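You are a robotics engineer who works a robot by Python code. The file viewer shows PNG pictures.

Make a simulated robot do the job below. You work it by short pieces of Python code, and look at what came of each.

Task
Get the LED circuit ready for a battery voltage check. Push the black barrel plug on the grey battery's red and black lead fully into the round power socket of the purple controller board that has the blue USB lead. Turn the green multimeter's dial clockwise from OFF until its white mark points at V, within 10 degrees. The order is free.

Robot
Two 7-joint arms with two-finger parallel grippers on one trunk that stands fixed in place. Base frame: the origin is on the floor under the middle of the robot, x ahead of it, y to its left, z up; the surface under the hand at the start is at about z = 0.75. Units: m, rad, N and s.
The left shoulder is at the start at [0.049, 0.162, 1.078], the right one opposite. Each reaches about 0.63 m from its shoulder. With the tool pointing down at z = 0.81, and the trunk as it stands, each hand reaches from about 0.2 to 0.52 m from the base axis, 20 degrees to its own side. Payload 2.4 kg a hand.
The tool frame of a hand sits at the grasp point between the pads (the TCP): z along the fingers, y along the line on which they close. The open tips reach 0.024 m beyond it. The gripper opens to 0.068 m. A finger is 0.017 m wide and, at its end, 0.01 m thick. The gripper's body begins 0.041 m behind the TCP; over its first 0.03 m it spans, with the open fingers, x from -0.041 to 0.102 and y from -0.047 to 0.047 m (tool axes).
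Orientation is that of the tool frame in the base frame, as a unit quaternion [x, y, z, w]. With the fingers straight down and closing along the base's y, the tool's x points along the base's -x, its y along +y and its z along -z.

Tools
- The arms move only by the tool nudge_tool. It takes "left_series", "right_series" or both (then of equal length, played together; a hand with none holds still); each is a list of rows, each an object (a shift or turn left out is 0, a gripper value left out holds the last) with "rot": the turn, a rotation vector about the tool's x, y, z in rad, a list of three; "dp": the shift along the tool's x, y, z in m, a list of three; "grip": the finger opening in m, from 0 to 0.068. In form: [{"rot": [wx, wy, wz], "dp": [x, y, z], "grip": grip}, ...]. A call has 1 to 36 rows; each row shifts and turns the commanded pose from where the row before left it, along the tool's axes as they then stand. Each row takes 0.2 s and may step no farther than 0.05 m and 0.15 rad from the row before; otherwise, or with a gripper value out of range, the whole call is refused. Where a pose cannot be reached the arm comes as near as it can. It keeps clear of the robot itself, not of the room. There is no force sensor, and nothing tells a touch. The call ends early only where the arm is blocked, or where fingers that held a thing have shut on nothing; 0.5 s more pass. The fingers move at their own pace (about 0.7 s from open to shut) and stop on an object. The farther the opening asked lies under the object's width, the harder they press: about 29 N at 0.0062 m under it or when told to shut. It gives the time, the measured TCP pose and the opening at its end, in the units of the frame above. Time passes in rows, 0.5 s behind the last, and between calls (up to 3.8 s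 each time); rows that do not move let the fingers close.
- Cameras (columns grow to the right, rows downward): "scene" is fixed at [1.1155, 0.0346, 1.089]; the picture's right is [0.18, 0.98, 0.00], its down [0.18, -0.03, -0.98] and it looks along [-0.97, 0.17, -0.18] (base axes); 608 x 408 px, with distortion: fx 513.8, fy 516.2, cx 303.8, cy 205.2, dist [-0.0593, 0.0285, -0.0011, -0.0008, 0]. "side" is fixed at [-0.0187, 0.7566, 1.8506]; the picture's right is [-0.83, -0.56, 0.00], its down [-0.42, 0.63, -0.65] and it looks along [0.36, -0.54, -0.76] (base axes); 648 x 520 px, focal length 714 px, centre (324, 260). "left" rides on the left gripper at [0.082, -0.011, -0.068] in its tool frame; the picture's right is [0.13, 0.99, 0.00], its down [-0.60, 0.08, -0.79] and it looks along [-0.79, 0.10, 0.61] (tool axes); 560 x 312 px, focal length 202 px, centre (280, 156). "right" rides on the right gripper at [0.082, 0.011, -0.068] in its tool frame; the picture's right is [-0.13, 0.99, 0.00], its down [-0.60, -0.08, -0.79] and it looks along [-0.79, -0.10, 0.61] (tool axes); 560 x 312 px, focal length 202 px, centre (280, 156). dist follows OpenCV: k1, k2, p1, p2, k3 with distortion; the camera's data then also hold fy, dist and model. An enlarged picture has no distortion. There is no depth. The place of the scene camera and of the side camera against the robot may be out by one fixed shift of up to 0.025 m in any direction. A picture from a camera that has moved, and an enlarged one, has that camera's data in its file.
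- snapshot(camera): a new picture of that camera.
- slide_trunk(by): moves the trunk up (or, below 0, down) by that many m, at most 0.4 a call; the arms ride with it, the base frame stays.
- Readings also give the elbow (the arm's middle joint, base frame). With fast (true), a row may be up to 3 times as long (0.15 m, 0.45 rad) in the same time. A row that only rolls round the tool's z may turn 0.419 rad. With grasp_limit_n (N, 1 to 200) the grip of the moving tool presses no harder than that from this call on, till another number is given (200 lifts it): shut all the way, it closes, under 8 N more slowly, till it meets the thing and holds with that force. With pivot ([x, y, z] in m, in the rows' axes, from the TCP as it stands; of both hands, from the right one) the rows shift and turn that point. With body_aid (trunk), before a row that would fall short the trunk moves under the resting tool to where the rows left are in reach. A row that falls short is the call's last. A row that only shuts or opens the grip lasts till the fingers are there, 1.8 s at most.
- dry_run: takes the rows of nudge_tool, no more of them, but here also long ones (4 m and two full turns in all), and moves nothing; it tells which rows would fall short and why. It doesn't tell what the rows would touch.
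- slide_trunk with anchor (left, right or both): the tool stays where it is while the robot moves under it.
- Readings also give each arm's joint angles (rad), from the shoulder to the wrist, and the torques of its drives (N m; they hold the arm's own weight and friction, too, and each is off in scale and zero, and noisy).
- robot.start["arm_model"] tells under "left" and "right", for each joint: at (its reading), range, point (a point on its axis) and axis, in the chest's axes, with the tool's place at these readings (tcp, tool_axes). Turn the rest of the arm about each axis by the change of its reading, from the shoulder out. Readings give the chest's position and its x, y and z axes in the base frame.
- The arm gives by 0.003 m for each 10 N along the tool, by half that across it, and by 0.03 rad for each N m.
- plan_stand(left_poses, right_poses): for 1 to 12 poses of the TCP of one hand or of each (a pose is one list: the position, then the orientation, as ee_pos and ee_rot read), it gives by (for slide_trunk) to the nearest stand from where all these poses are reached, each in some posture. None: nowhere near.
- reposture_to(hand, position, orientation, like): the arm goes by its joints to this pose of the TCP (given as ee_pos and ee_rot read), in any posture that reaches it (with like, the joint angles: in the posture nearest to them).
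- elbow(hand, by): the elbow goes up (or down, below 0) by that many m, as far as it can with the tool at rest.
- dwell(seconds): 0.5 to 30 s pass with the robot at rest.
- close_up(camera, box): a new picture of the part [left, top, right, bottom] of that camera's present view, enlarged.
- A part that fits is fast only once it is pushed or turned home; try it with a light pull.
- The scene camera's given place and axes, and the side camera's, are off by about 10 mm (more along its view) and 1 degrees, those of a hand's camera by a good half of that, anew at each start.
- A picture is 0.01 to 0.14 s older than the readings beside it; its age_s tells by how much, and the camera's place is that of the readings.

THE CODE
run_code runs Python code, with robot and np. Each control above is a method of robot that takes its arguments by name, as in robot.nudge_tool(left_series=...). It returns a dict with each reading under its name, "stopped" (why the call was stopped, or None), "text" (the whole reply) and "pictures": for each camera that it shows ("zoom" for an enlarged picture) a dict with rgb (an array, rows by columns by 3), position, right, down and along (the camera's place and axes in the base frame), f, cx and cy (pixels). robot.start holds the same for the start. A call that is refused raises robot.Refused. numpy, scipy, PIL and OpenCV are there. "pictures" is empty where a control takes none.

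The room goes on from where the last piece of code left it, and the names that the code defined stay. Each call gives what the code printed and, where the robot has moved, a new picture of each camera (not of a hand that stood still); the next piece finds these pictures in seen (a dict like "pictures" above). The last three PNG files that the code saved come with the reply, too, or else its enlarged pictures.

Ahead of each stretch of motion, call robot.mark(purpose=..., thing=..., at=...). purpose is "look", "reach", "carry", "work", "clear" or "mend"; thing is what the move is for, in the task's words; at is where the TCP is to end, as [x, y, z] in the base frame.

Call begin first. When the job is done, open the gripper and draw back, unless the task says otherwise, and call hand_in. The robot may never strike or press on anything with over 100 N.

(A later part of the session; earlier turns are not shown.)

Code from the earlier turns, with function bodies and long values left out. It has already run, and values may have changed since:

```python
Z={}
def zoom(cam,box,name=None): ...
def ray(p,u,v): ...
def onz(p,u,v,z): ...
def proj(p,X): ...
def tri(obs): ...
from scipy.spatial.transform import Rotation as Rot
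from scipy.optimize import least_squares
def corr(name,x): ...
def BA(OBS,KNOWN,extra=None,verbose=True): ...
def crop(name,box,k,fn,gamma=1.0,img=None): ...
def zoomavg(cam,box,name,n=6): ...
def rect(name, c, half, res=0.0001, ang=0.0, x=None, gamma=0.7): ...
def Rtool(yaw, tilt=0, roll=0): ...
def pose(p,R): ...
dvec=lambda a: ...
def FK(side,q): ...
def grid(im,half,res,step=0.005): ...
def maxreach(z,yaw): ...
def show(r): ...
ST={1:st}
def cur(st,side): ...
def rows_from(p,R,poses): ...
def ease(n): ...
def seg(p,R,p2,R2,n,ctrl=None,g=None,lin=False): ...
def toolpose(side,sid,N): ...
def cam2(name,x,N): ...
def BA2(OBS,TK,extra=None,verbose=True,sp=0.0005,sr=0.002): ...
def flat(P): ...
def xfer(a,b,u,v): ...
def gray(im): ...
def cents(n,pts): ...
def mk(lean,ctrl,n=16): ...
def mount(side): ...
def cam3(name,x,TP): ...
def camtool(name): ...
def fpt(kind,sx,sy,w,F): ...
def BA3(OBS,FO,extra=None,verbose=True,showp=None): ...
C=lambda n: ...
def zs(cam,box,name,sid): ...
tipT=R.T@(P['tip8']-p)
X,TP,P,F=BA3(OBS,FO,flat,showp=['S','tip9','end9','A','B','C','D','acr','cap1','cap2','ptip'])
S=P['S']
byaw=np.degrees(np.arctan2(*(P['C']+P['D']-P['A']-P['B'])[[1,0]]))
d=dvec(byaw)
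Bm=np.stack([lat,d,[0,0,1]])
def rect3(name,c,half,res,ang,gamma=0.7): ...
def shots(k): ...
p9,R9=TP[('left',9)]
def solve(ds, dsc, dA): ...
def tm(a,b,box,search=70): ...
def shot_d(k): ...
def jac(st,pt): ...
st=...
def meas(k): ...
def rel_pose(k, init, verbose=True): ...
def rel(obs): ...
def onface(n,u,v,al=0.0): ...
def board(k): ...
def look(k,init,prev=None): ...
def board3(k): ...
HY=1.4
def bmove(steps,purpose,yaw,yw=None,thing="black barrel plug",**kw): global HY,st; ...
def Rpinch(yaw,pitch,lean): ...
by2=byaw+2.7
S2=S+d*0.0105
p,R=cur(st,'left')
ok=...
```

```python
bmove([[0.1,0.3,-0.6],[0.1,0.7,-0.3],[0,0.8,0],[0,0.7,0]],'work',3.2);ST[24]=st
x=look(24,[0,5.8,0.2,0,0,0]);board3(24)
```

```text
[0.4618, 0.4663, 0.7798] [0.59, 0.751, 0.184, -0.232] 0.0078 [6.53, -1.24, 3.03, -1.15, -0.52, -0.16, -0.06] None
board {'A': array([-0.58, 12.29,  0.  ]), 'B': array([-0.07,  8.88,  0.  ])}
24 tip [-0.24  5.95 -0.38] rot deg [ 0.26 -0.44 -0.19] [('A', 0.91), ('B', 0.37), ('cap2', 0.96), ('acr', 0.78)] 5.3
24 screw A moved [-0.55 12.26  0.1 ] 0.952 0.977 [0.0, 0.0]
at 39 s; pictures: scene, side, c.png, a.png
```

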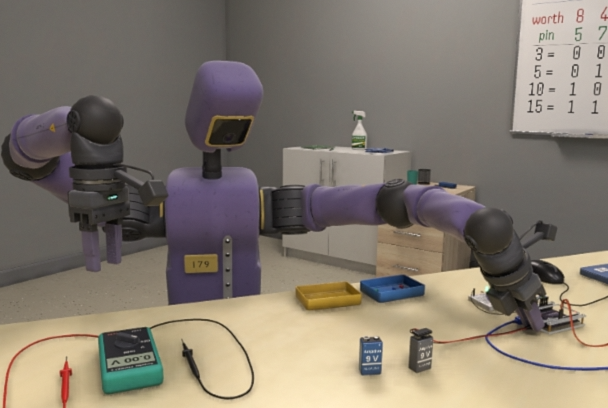

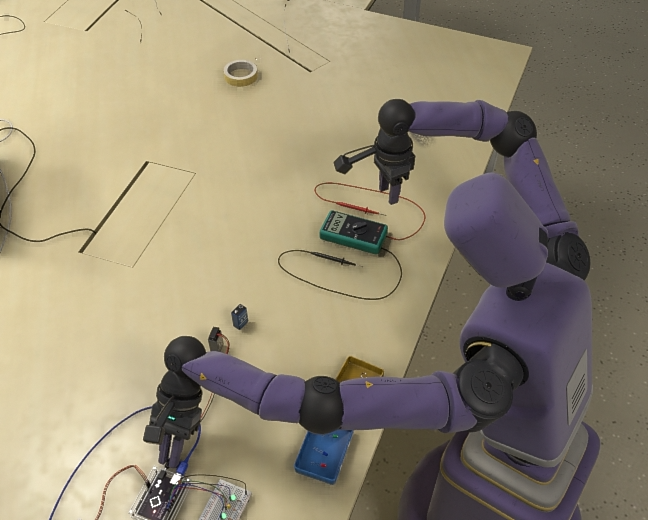

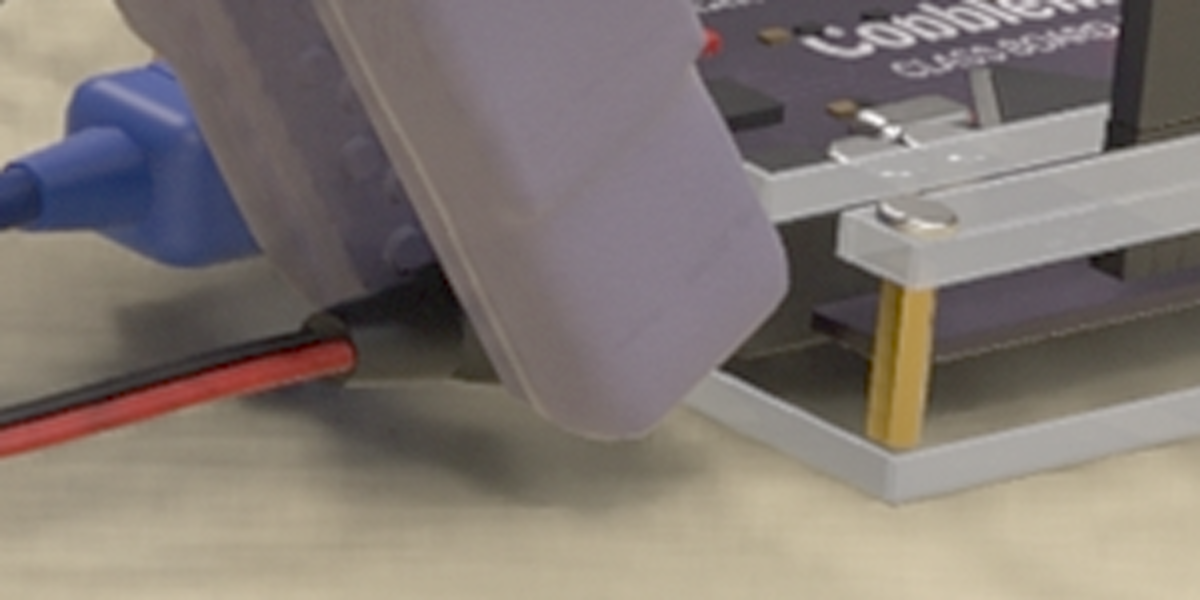

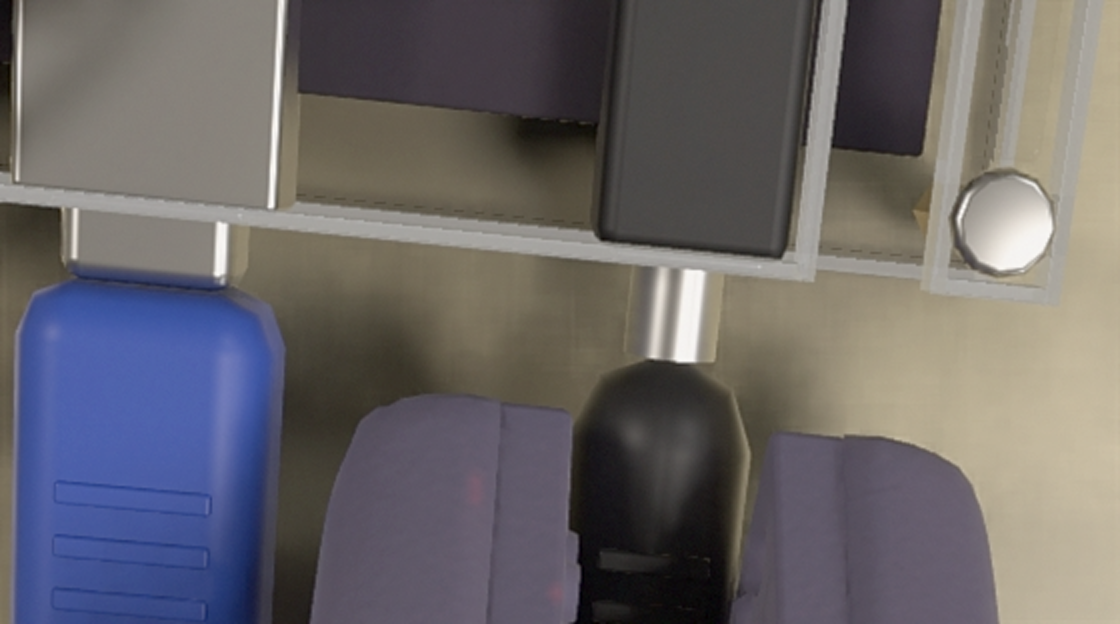

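```python
robot.mark(purpose='clear',thing="black barrel plug",at=st['left_ee_pos'])
st=robot.nudge_tool(left_series=[{'grip':0.0125}]);ST[25]=st
print(st['left_ee_pos'],st['left_ee_rot'],st['left_grip_width'],st['left_joint torques'],st['stopped'])
x=look(25,[0,5.8,-0.6,0,0,0]);board3(25)
zs('left',[236,97,329,149],'l_e25',25);crop('l_e25',(0,0,480,312),2.5,'b.png',0.55)
```

```text
[0.4612, 0.4667, 0.7797] [0.59, 0.751, 0.182, -0.233] 0.013 [6.78, -1.56, 2.96, -0.84, -0.57, -0.05, -0.03] None
board {'A': array([-2.37, 12.13,  0.  ]), 'B': array([-1.51,  8.84,  0.  ])}
25 tip [ 0.86  4.85 11.68] rot deg [ 0.6  -0.6   3.96] [('A', 0.8), ('B', 0.31), ('cap2', 0.79), ('acr', 0.58)] 1854.7
25 screw A moved [-2.29 12.21  0.1 ] 0.962 0.955 [0.0, 0.0]
l_e25 6.00 times; it has an f, cx and cy of its own (312, 560, 3) 1214.2 265.0 354.0
at 39 s; pictures: scene, left, side, c.png, a.png, b.png
```

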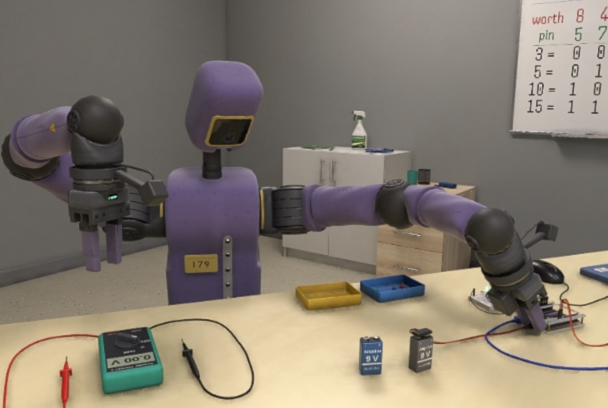

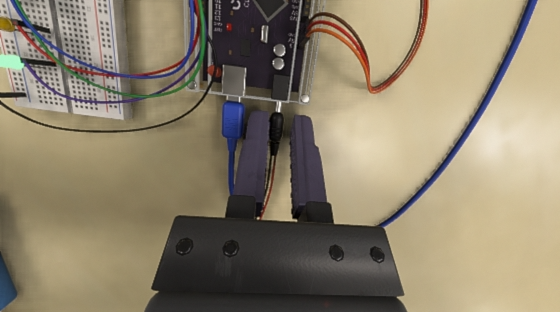

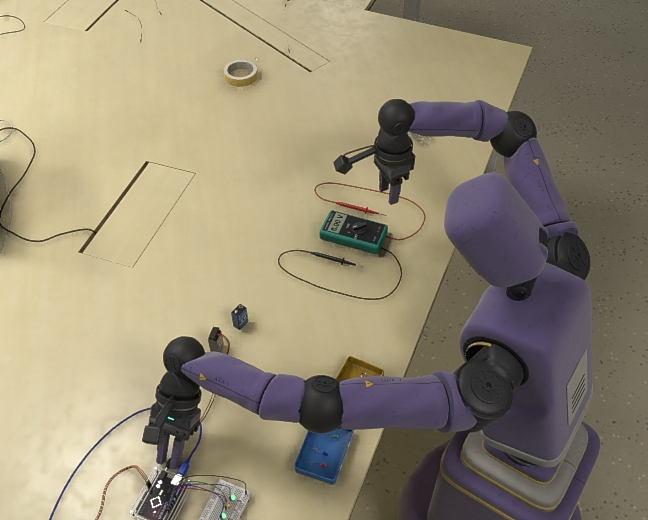

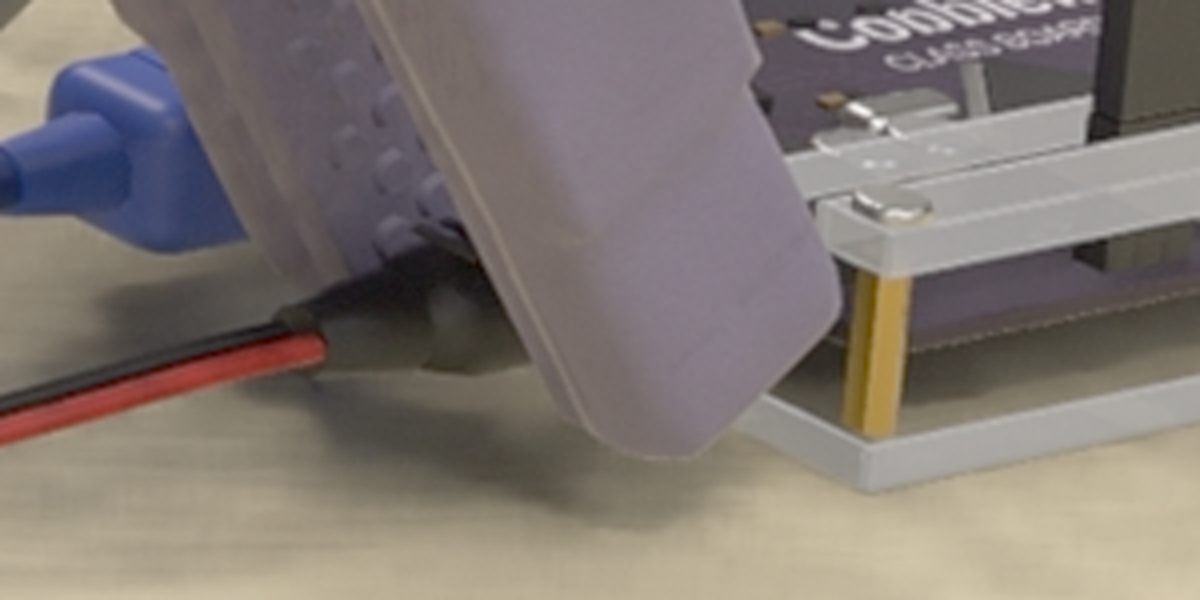

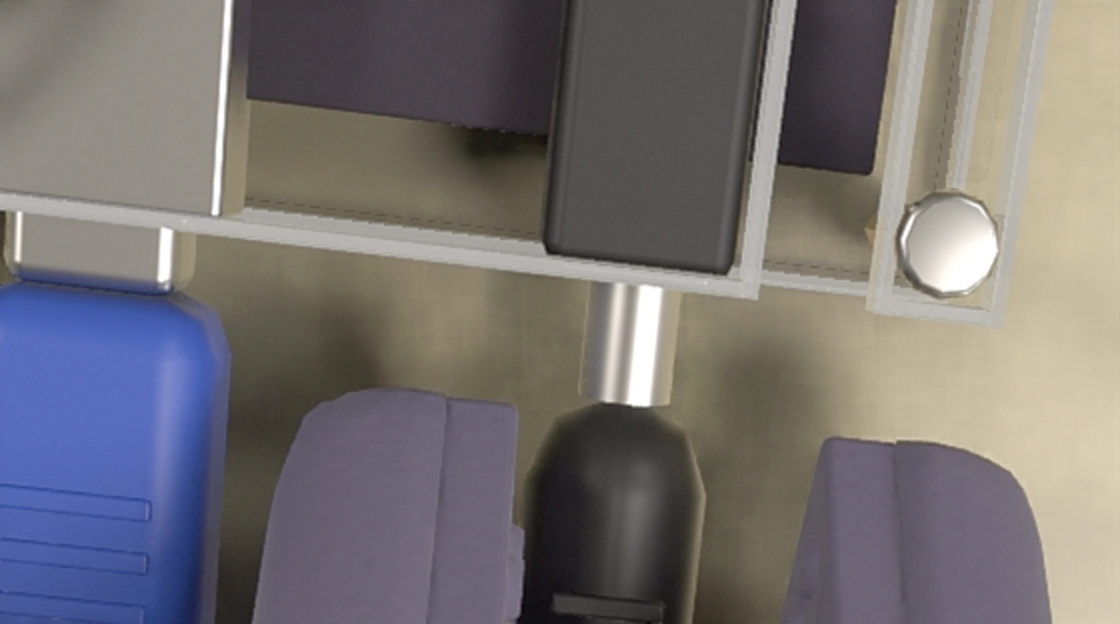

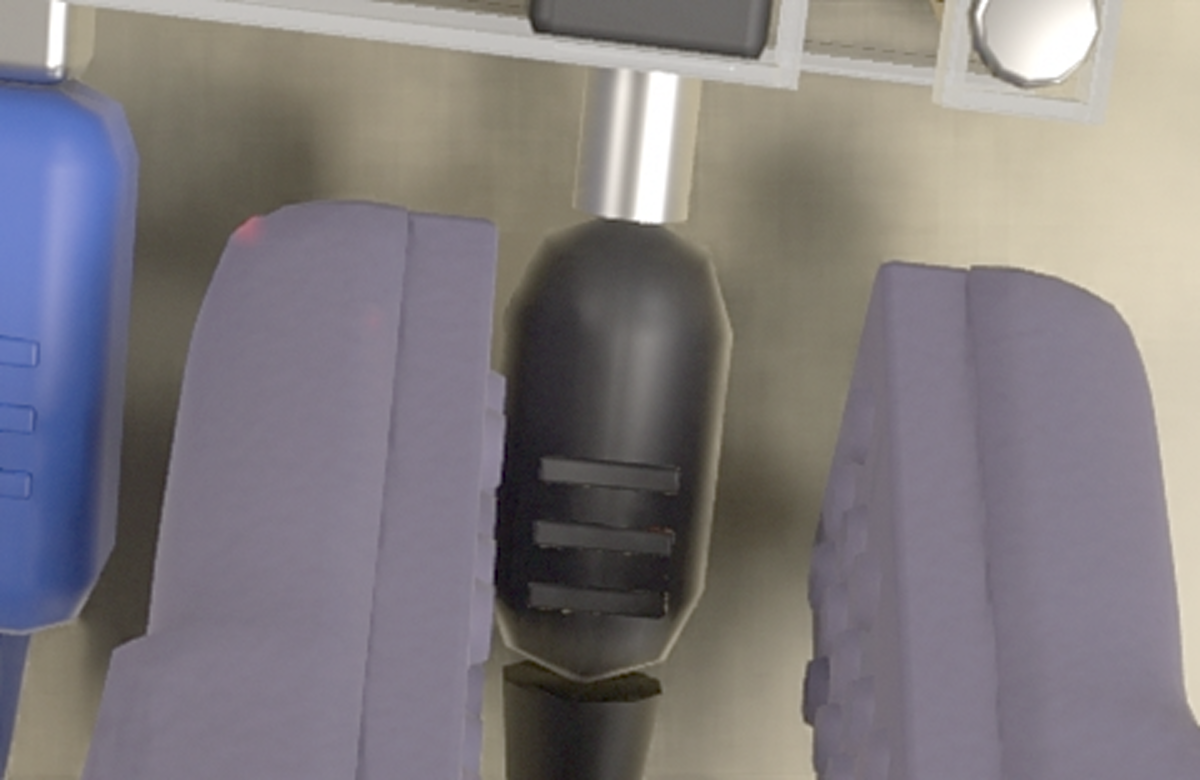

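```python
def board_pose(k,name=None):
    name=name or 's_%d'%k;src=[];dst=[]
    for u,v,h,z in ((230,218,13,0.7684),(79,471,13,0.7684),(249,312,26,0.7631),(226,418,38,0.7585),(158,455,28,0.7575)):
        try: s_,q=tm('s_9',name,(u-h,v-h,u+h,v+h),70)
        except Exception as e: continue
        if q>0.8: src.append(onz(C('s_9'),u,v,z)[:2]);dst.append(onz(C('s_9'),u+s_[0],v+s_[1],z)[:2])
    src=np.array(src);dst=np.array(dst);a=src-src.mean(0);b=dst-dst.mean(0)
    th=np.arctan2((a[:,0]*b[:,1]-a[:,1]*b[:,0]).sum(),(a*b).sum());Q=np.array([[np.cos(th),-np.sin(th)],[np.sin(th),np.cos(th)]])
    S2=np.r_[dst.mean(0)+Q@(S[:2]-src.mean(0)),S[2]]
    print('board',len(src),'turned',np.degrees(th).round(2),'socket moved',(Bm@(S2-S)*1000).round(2),'fit',np.abs(b-a@Q.T).max()*1000);return S2,byaw+np.degrees(th)
board_pose(24);S2,by2=board_pose(25)
B2=np.stack([dvec(by2-90),dvec(by2),[0,0,1]])
def pinch_pose(pitch,lean,w,corner):
    # corner: place (mm, board frame) of the front finger's lowest inner corner
    Rp=Rpinch(by2,pitch,lean);tg=S2+B2.T@np.array(corner)/1000-Rp@np.array([-0.008,-w/2,0.024]);return tg,Rp
p,R=cur(st,'left')
for lean in (14,17,20,23):
    tg,Rp=pinch_pose(13,lean,0.047,[-4.5,10,8.3])
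    hov=tg+[0,0,0.012];up=p+B2.T@np.array([-0.0005,-0.004,0.018])
    path=seg(p,R,up,R,3)+seg(up,R,hov,Rp,15,ctrl=(up+hov)/2+[0,0,0.022],g=0.047)
    print(lean,[(B2@(tg+Rp@np.array([x_,0.0235,0.024])-S2)*1000).round(1) for x_ in(-0.008,0.008)],robot.dry_run(left_series=rows_from(p,R,path+[(tg,Rp),(tg+dvec(by2)*0.008-[0,0,0.003],Rp)]))['text'][:120])
```

```text
board 4 turned 2.44 socket moved [-0.41 10.47  0.  ] fit 3.513185444829994
board 4 turned 1.43 socket moved [-2.29 10.59  0.  ] fit 3.3835123879643705
14 [array([ -4.5, -35.8,  -2.3]), array([ 11. , -36.7,   1.5])] left hand would fall short: row 18 (row 18: joint 7 at its end (1 is at the shoulder); short by 0.002 m and 0.052 rad; a
17 [array([ -4.5, -35.8,  -2.3]), array([ 10.8, -36.8,   2.3])] left hand would fall short: row 18 (row 18: joint 7 at its end (1 is at the shoulder); short by 0.002 m and 0.052 rad; a
20 [array([ -4.5, -35.8,  -2.3]), array([ 10.5, -37. ,   3.1])] every row is in reach
23 [array([ -4.5, -35.8,  -2.3]), array([ 10.2, -37.2,   3.8])] every row is in reach
at 39 s; pictures: scene, side
```

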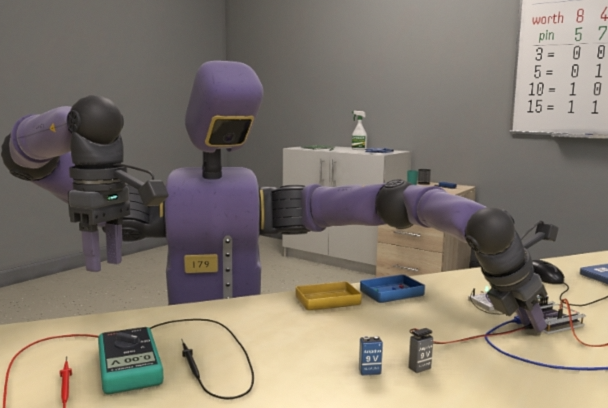

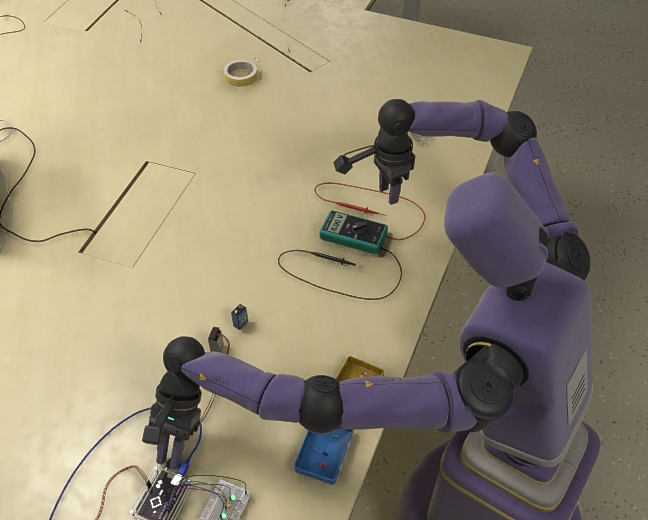

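```python
by2=byaw+2.0;S2=S+Bm.T@np.array([-0.0022,0.0117,0]);B2=np.stack([dvec(by2-90),dvec(by2),[0,0,1]])
tg,Rp=pinch_pose(13,20,0.047,[-4.5,10,8.3])
hov=tg+[0,0,0.011];up=p+B2.T@np.array([-0.0008,-0.003,0.016])
path=seg(p,R,up,R,3)+[(q,Q,0.047 if i>=2 else None) for i,(q,Q,g) in enumerate(seg(up,R,hov,Rp,15,ctrl=(up+hov)/2+[0,0,0.022]))]
for q,Q,g in path[2::3]: print([(B2@(q+Q@np.array([x_,y_,0.024])-S2)*1000).round(0) for x_ in(-0.008,) for y_ in (-0.034,0.034)])
t=robot.dry_run(left_series=rows_from(p,R,path+[(tg,Rp),(tg+dvec(by2)*0.008-[0,0,0.003],Rp)]))['text'];print(t)
if 'every row' in t:
    robot.mark(purpose='reach',thing="black barrel plug and purple controller board",at=hov.tolist())
    st=robot.nudge_tool(left_series=rows_from(p,R,path));ST[26]=st;print(st['text'],hov)
    zs('left',[205,75,365,164],'l_w26',26)
    zs('scene',[475,285,576,353],'sc_26',26)
    zs('side',[120,425,228,511],'s_26',26)
```

```text
[array([-34., -23.,  12.]), array([ 34., -23.,  11.])]
[array([-34., -14.,  20.]), array([ 32., -29.,  16.])]
[array([-30.,  -1.,  27.]), array([ 27., -38.,  18.])]
[array([-22.,  11.,  30.]), array([ 16., -44.,  17.])]
[array([-12.,  18.,  27.]), array([  4., -47.,  12.])]
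[array([-4., 20., 22.]), array([ -4., -46.,   6.])]
every row is in reach
time_s: 43.4
left_ee_pos: [0.4552, 0.475, 0.7996]
left_ee_rot: [0.972, 0.111, 0.158, -0.135]
left_grip_width: 0.047
left_joint angles: [2.545, 1.168, -2.257, 1.14, 1.539, -1.314, -3.0]
left_joint torques: [4.56, -4.38, 5.0, -0.57, -0.39, 0.06, -0.05]
left_elbow: [0.1885, 0.3735, 0.932]
right_ee_pos: [0.4276, -0.1392, 0.8921]
right_ee_rot: [0.87, 0.493, 0.001, 0.001]
right_grip_width: 0.0286
right_joint angles: [2.576, 0.606, -1.897, 1.436, 2.122, -1.751, 2.897]
right_joint torques: [7.69, -1.3, 2.92, -2.22, -0.01, -0.01, -0.01]
right_elbow: [0.2542, -0.2803, 1.0069]
left joints allow a turn about the tool's z of: [0.0, -5.934]
trunk travel left (down, up): [-0.092, 0.757]
chest position: [0.0752, 0.0018, 0.878]
chest axes: [[0.9573, -0.0005, -0.2891], [0.0, 1.0, -0.0015], [0.2891, 0.0014, 0.9573]] [0.4536 0.4737 0.7985]
l_w26 3.50 times; it has an f, cx and cy of its own (312, 560, 3) 708.3 262.5 283.8
sc_26 5.78 times; it has an f, cx and cy of its own (410, 608, 3) 2970.5 -998.5 -461.5
s_26 6.00 times; it has an f, cx and cy of its own (520, 648, 3) 4286.1 1224.0 -988.0
at 43 s; pictures: scene, left, side, 472_zoom.png, 473_zoom.png, 474_zoom.png
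```

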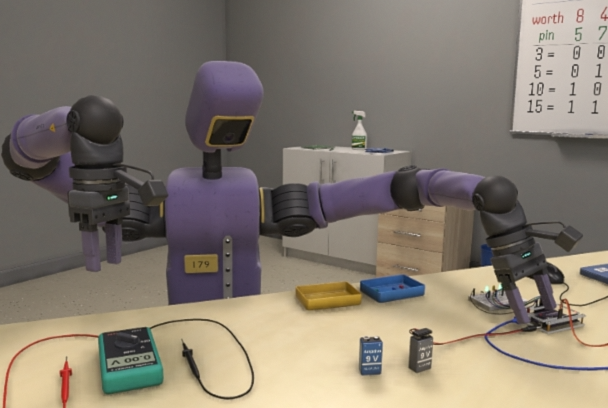

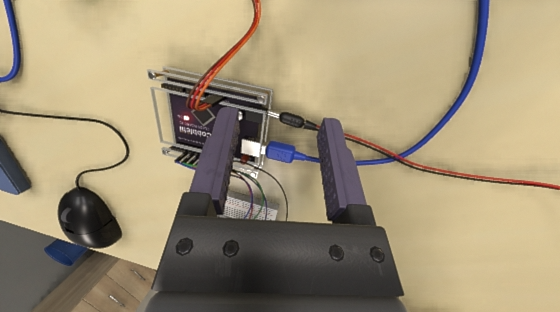

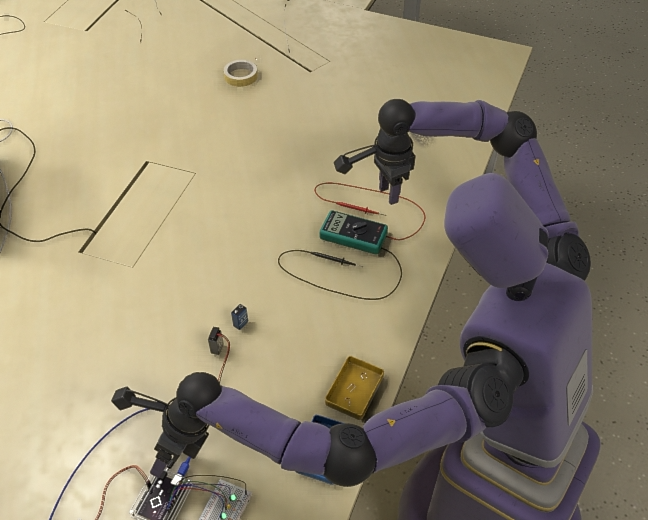

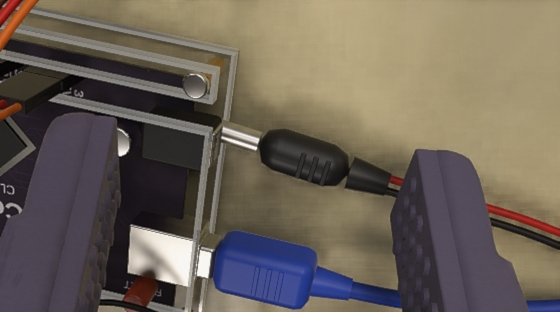

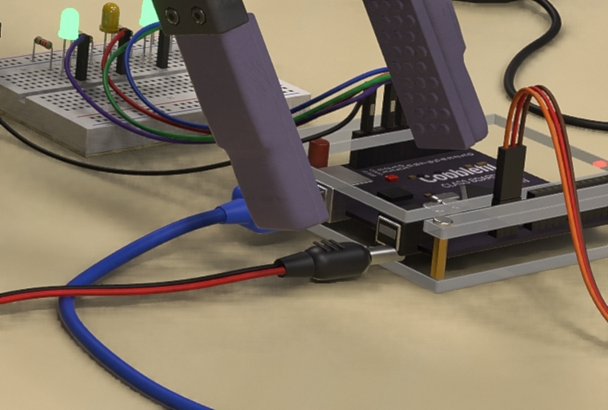

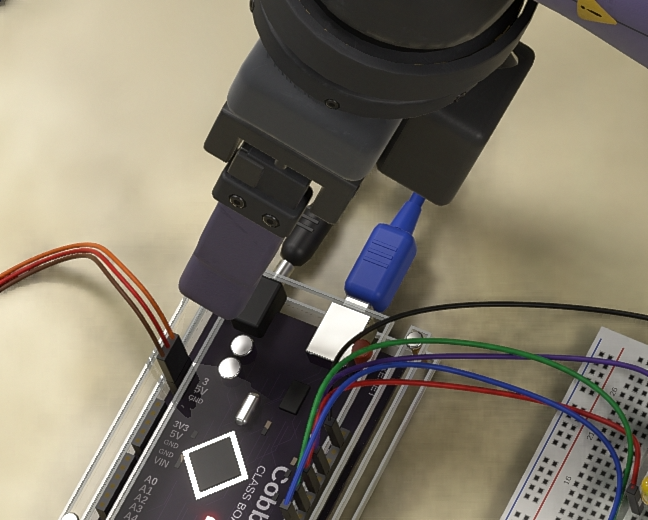

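```python
zs('left',[236,90,329,142],'l_a26',26);zs('left',[236,130,329,182],'l_b26',26)
crop(None,(0,0,560,552),2,'a.png',0.6,img=np.vstack([Z['l_a26']['rgb'][:240],Z['l_b26']['rgb']]))
crop('sc_26',(230,170,470,310),6,'b.png',0.6)
crop('s_26',(200,170,440,390),5,'c.png',0.6)
```

```text
l_a26 6.00 times; it has an f, cx and cy of its own (312, 560, 3) 1214.2 265.0 396.0
l_b26 6.00 times; it has an f, cx and cy of its own (312, 560, 3) 1214.2 265.0 156.0
at 43 s; pictures: a.png, b.png, c.png
```

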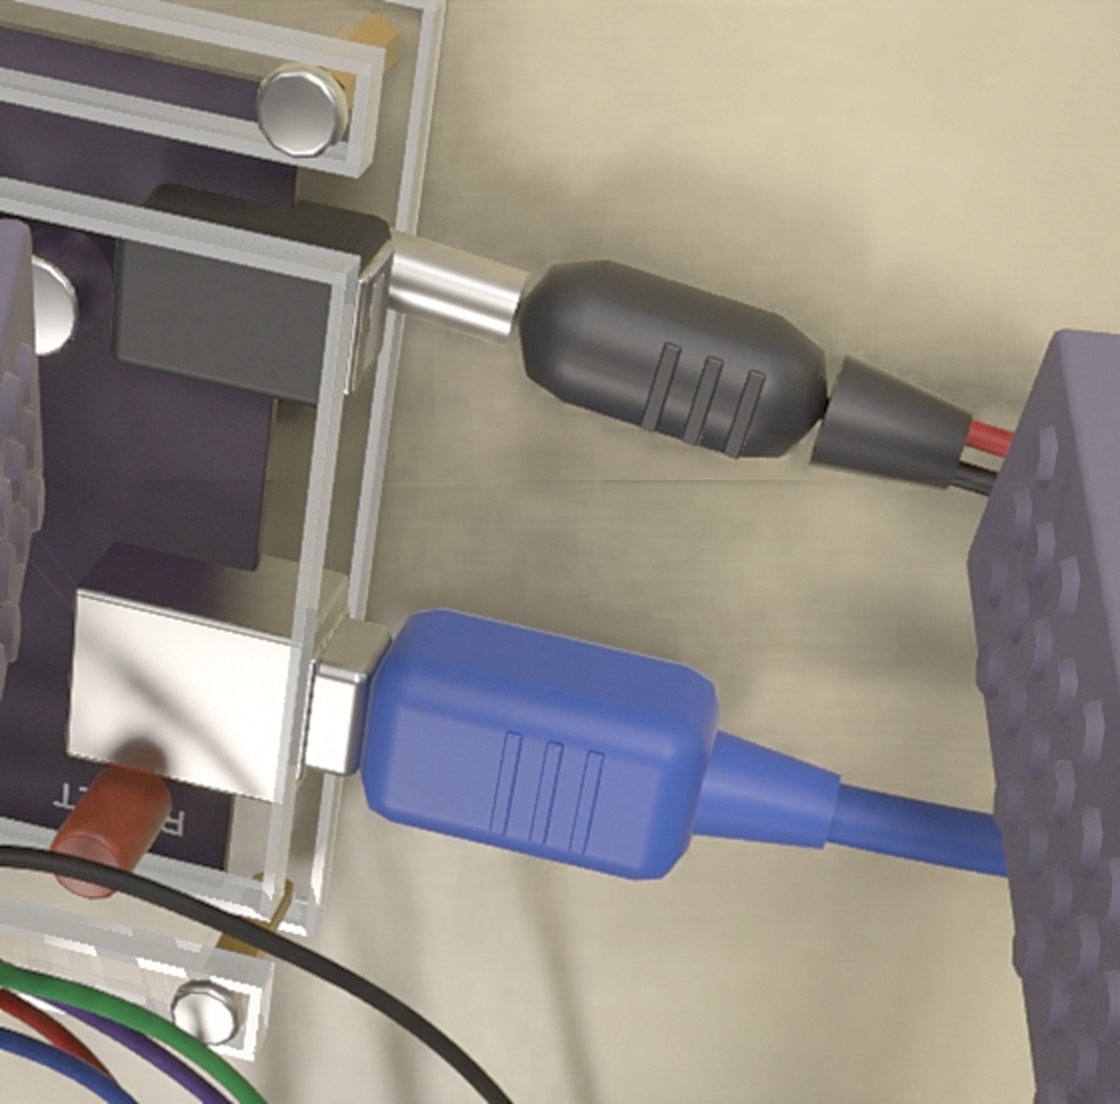

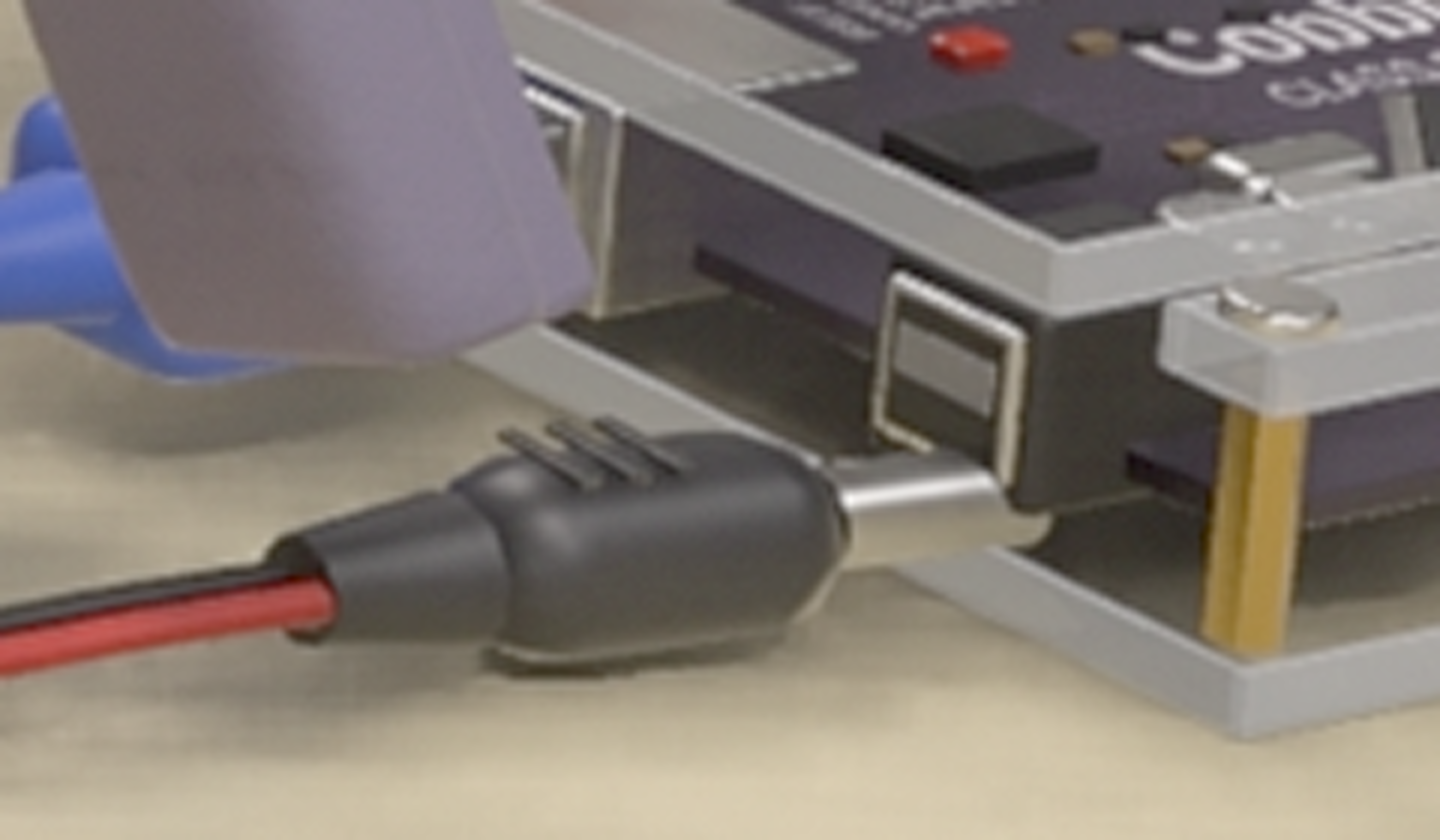

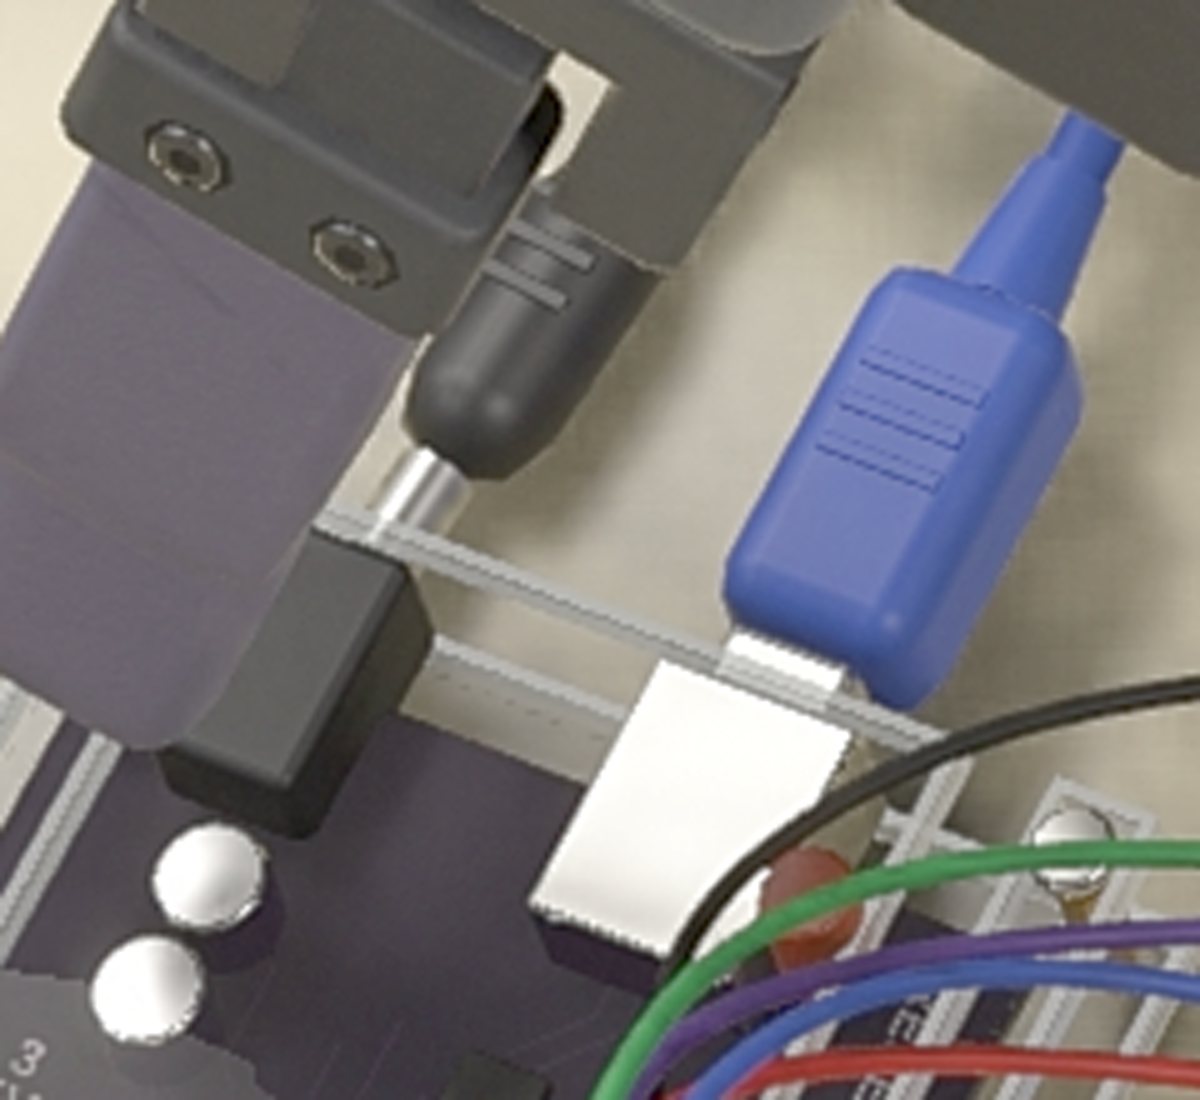

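```python
PB={k:Bm@(P[k]-S) for k in ('A','B','C','D','cap1','cap2','acr','S')}
def fit_state(k,bobs,pobs,b0,fo=()):
    p0,R0_=cur(ST[k],'left');hn=[o[1] for o in bobs if o[1][0]=='l'][0];pc,Rc=camtool(hn);names=list(pobs)
    def un(x):
        Sx=np.r_[x[0:2]/1000+b0[0][:2],S[2]];yaw=b0[1]+x[2];Bx=np.stack([dvec(yaw-90),dvec(yaw),[0,0,1]])
        return Sx,yaw,Bx,{('left',k):(p0+x[3:6]/1000,Rot.from_rotvec(x[6:9]/1000).as_matrix()@R0_)}
    def res(x):
        Sx,yaw,Bx,T=un(x);r=[x[3:6]/1,x[6:9]/2,(T[('left',k)][0]-pc)*1000]
        for f,n,u,v in bobs: r.append((proj(cam3(n,X,T),Sx+Bx.T@PB[f])-[u,v])/0.7)
        for i,f in enumerate(names):
            for n,u,v in pobs[f]: r.append((proj(cam3(n,X,T),Sx+Bx.T@x[9+3*i:12+3*i]/1000)-[u,v])/0.7)
        for n,u,v,sx,sy in fo: r.append((proj(cam3(n,X,T),T[('left',k)][0]+T[('left',k)][1]@fpt('c',sx,sy,ST[k]['left_grip_width'],F))-[u,v])/1.0)
        return np.concatenate(r)
    s=least_squares(res,np.zeros(9+3*len(names)));Sx,yaw,Bx,T=un(s.x)
    pts={f:s.x[9+3*i:12+3*i] for i,f in enumerate(names)}
    print('cost',round(s.cost,1),'socket',Sx,(Bm@(Sx-S)*1000).round(2),'turned',round(yaw-byaw,2),'tcp',T[('left',k)][0],pts)
    return Sx,yaw,Bx,T[('left',k)],pts
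S2,by2,B2,T26,pts=fit_state(26,[('S','sc_26',387.8,233.3),('acr','sc_26',405.1,210.4),('A','sc_26',442.6,219.6),('cap1','s_26',241.4,345),('cap2','s_26',228.8,367.4),('B','s_26',413.6,339.6),('A','l_a26',149.8,56.3),('B','l_b26',101.3,267.8),('acr','l_a26',172.3,134.8)],
 {'root':[('l_a26',258.8,152.8),('s_26',289,262.6),('sc_26',365.4,255.4)],'end':[('l_a26',480,225.3),('sc_26',280.1,267.6)]},(S2,by2))
zs('scene',[395,300,515,380],'sc_bat26',26);zs('side',[170,310,290,450],'s_bat26',26)
```

```text
cost 27.8 socket [0.4542 0.4931 0.7599] [-2.33 11.77  0.  ] turned 1.37 tcp [0.4546 0.4753 0.7987] {'root': array([ 0.5107, -7.4824, -4.8521]), 'end': array([ -2.0121, -34.2484,  -4.8277])}
sc_bat26 4.94 times; it has an f, cx and cy of its own (410, 608, 3) 2536.5 -452.4 -466.5
s_bat26 3.71 times; it has an f, cx and cy of its own (520, 648, 3) 2653.3 673.1 -185.7
at 43 s; pictures: 478_zoom.png, 479_zoom.png
```

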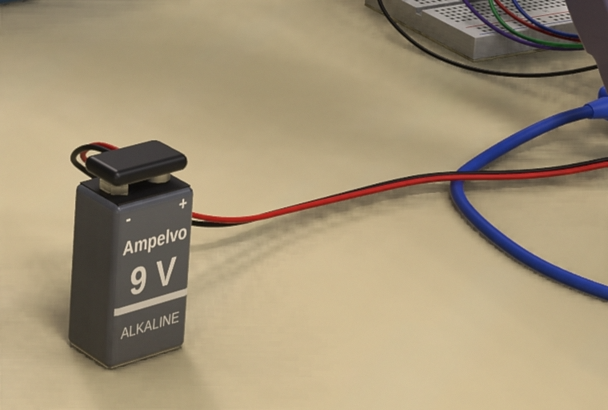

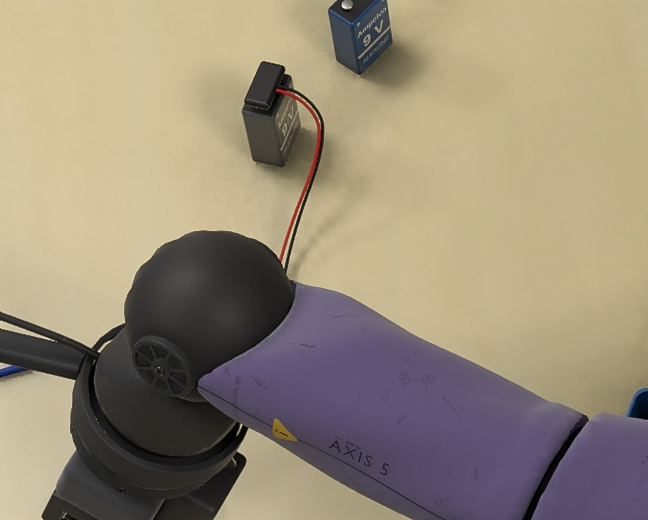

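```python
p,R=T26;w=st['left_grip_width']
for sy in (-1,1): print([(B2@(p+R@fpt('c',sx,sy,w,F)-S2)*1000).round(1) for sx in (-1,1)])
c=B2@(p+R@fpt('c',-1,-1,w,F)-S2)*1000
mv=B2.T@(np.array([-5,9,8.3-1.3])-c)/1000;p1=p+mv
slide=seg(p1,R,p1+B2.T@np.array([-0.007,-0.011,0]),R,6,ctrl=p1+B2.T@np.array([-0.008,0,0]))
t=robot.dry_run(left_series=rows_from(p,R,seg(p,R,p1,R,5)+slide))['text'];print(t,B2@mv)
if 'every row' in t:
    robot.mark(purpose='mend',thing="purple controller board",at=p1.tolist())
    st=robot.nudge_tool(left_series=rows_from(p,R,seg(p,R,p1,R,5)));ST[27]=st
    print(st['left_ee_pos'],p1,st['left_ee_rot'],st['left_joint angles'],st['left_joint torques'],st['stopped']);print(jac(st,fpt('c',-1,-1,w,F)))
    zs('left',[205,75,365,164],'l_w27',27);zs('scene',[475,285,576,353],'sc_27',27)
```

```text
[array([-4. , 12. , 19.9]), array([11. , 11.3, 25.3])]
[array([ -2.1, -35.4,   8.8]), array([ 13. , -36.1,  14.3])]
every row is in reach [-0.001  -0.003  -0.0129]
[0.4539, 0.4699, 0.7882] [0.4543 0.4721 0.7858] [0.972, 0.111, 0.158, -0.136] [2.459, 1.204, -2.154, 1.189, 1.475, -1.321, -2.96] [3.95, -4.5, 3.98, -0.66, 0.08, 0.05, 0.0] None
[[ 0.1011 -0.0209  0.3537]
 [-0.2235  0.2843 -0.1891]
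 [ 0.1402 -0.1332  0.2311]
 [ 0.0357 -0.2578 -0.0454]
 [-0.0181 -0.1718 -0.075 ]
 [ 0.1816 -0.0342  0.0451]
 [-0.0224 -0.0073 -0.0102]]
l_w27 3.50 times; it has an f, cx and cy of its own (312, 560, 3) 708.3 262.5 283.8
sc_27 5.78 times; it has an f, cx and cy of its own (410, 608, 3) 2970.5 -998.5 -461.5
at 45 s; pictures: scene, left, side, 482_zoom.png, 483_zoom.png
```

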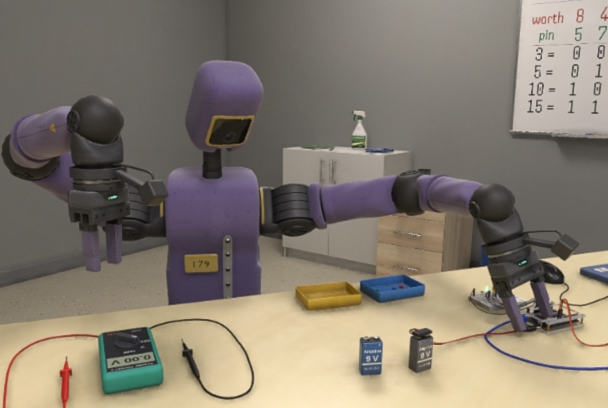

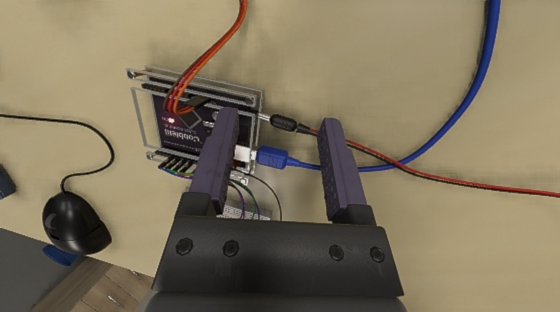

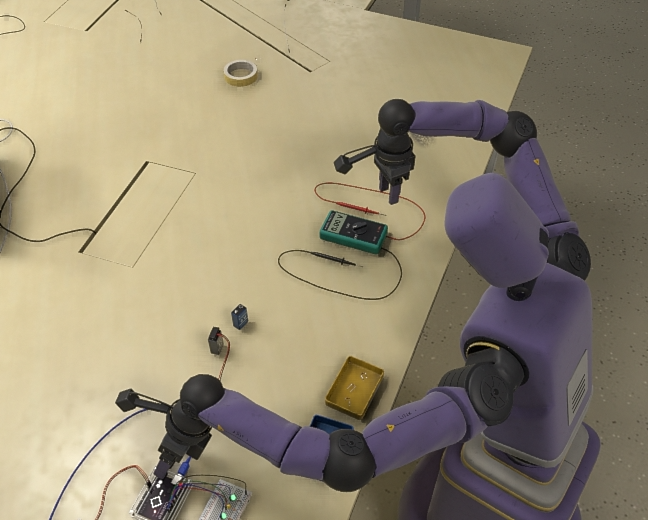

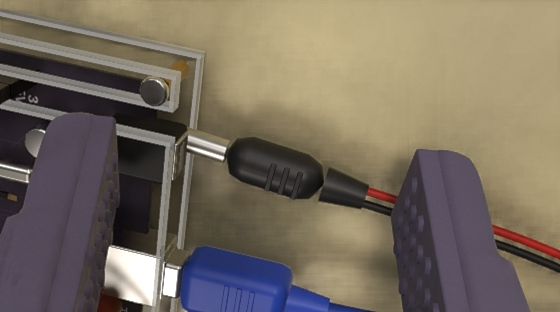

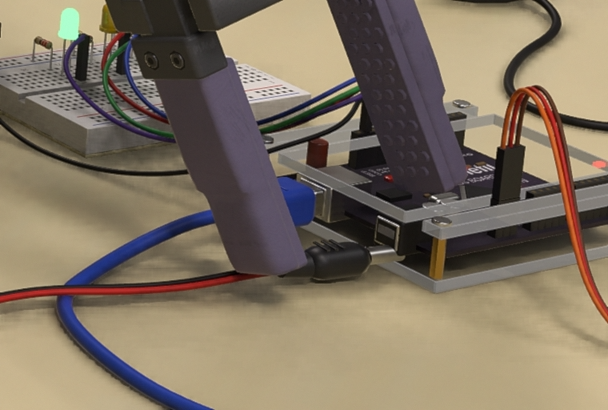

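```python
p2=slide[-1][0]
robot.mark(purpose='mend',thing="purple controller board",at=p2.tolist())
st=robot.nudge_tool(left_series=rows_from(p1,R,slide));ST[28]=st
print(st['left_ee_pos'],p2,st['left_ee_rot'],st['left_joint angles'],st['left_joint torques'],st['stopped'])
zs('left',[236,90,329,142],'l_a28',28);zs('left',[236,137,329,189],'l_b28',28);zs('scene',[475,285,576,353],'sc_28',28);zs('side',[120,425,228,511],'s_28',28)
crop(None,(0,0,560,594),2,'a.png',0.6,img=np.vstack([Z['l_a28']['rgb'][:282],Z['l_b28']['rgb']]))
crop('sc_28',(200,160,440,300),6,'b.png',0.6)
crop('s_28',(230,160,470,380),5,'c.png',0.6)
```

```text
[0.4503, 0.4589, 0.788] [0.4499 0.4598 0.7858] [0.972, 0.109, 0.158, -0.137] [2.482, 1.236, -2.15, 1.283, 1.44, -1.349, -2.897] [3.74, -3.76, 4.28, -0.05, 0.24, 0.04, 0.01] None
l_a28 6.00 times; it has an f, cx and cy of its own (312, 560, 3) 1214.2 265.0 396.0
l_b28 6.00 times; it has an f, cx and cy of its own (312, 560, 3) 1214.2 265.0 114.0
sc_28 5.78 times; it has an f, cx and cy of its own (410, 608, 3) 2970.5 -998.5 -461.5
s_28 6.00 times; it has an f, cx and cy of its own (520, 648, 3) 4286.1 1224.0 -988.0
at 46 s; pictures: scene, left, side, a.png, b.png, c.png
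```

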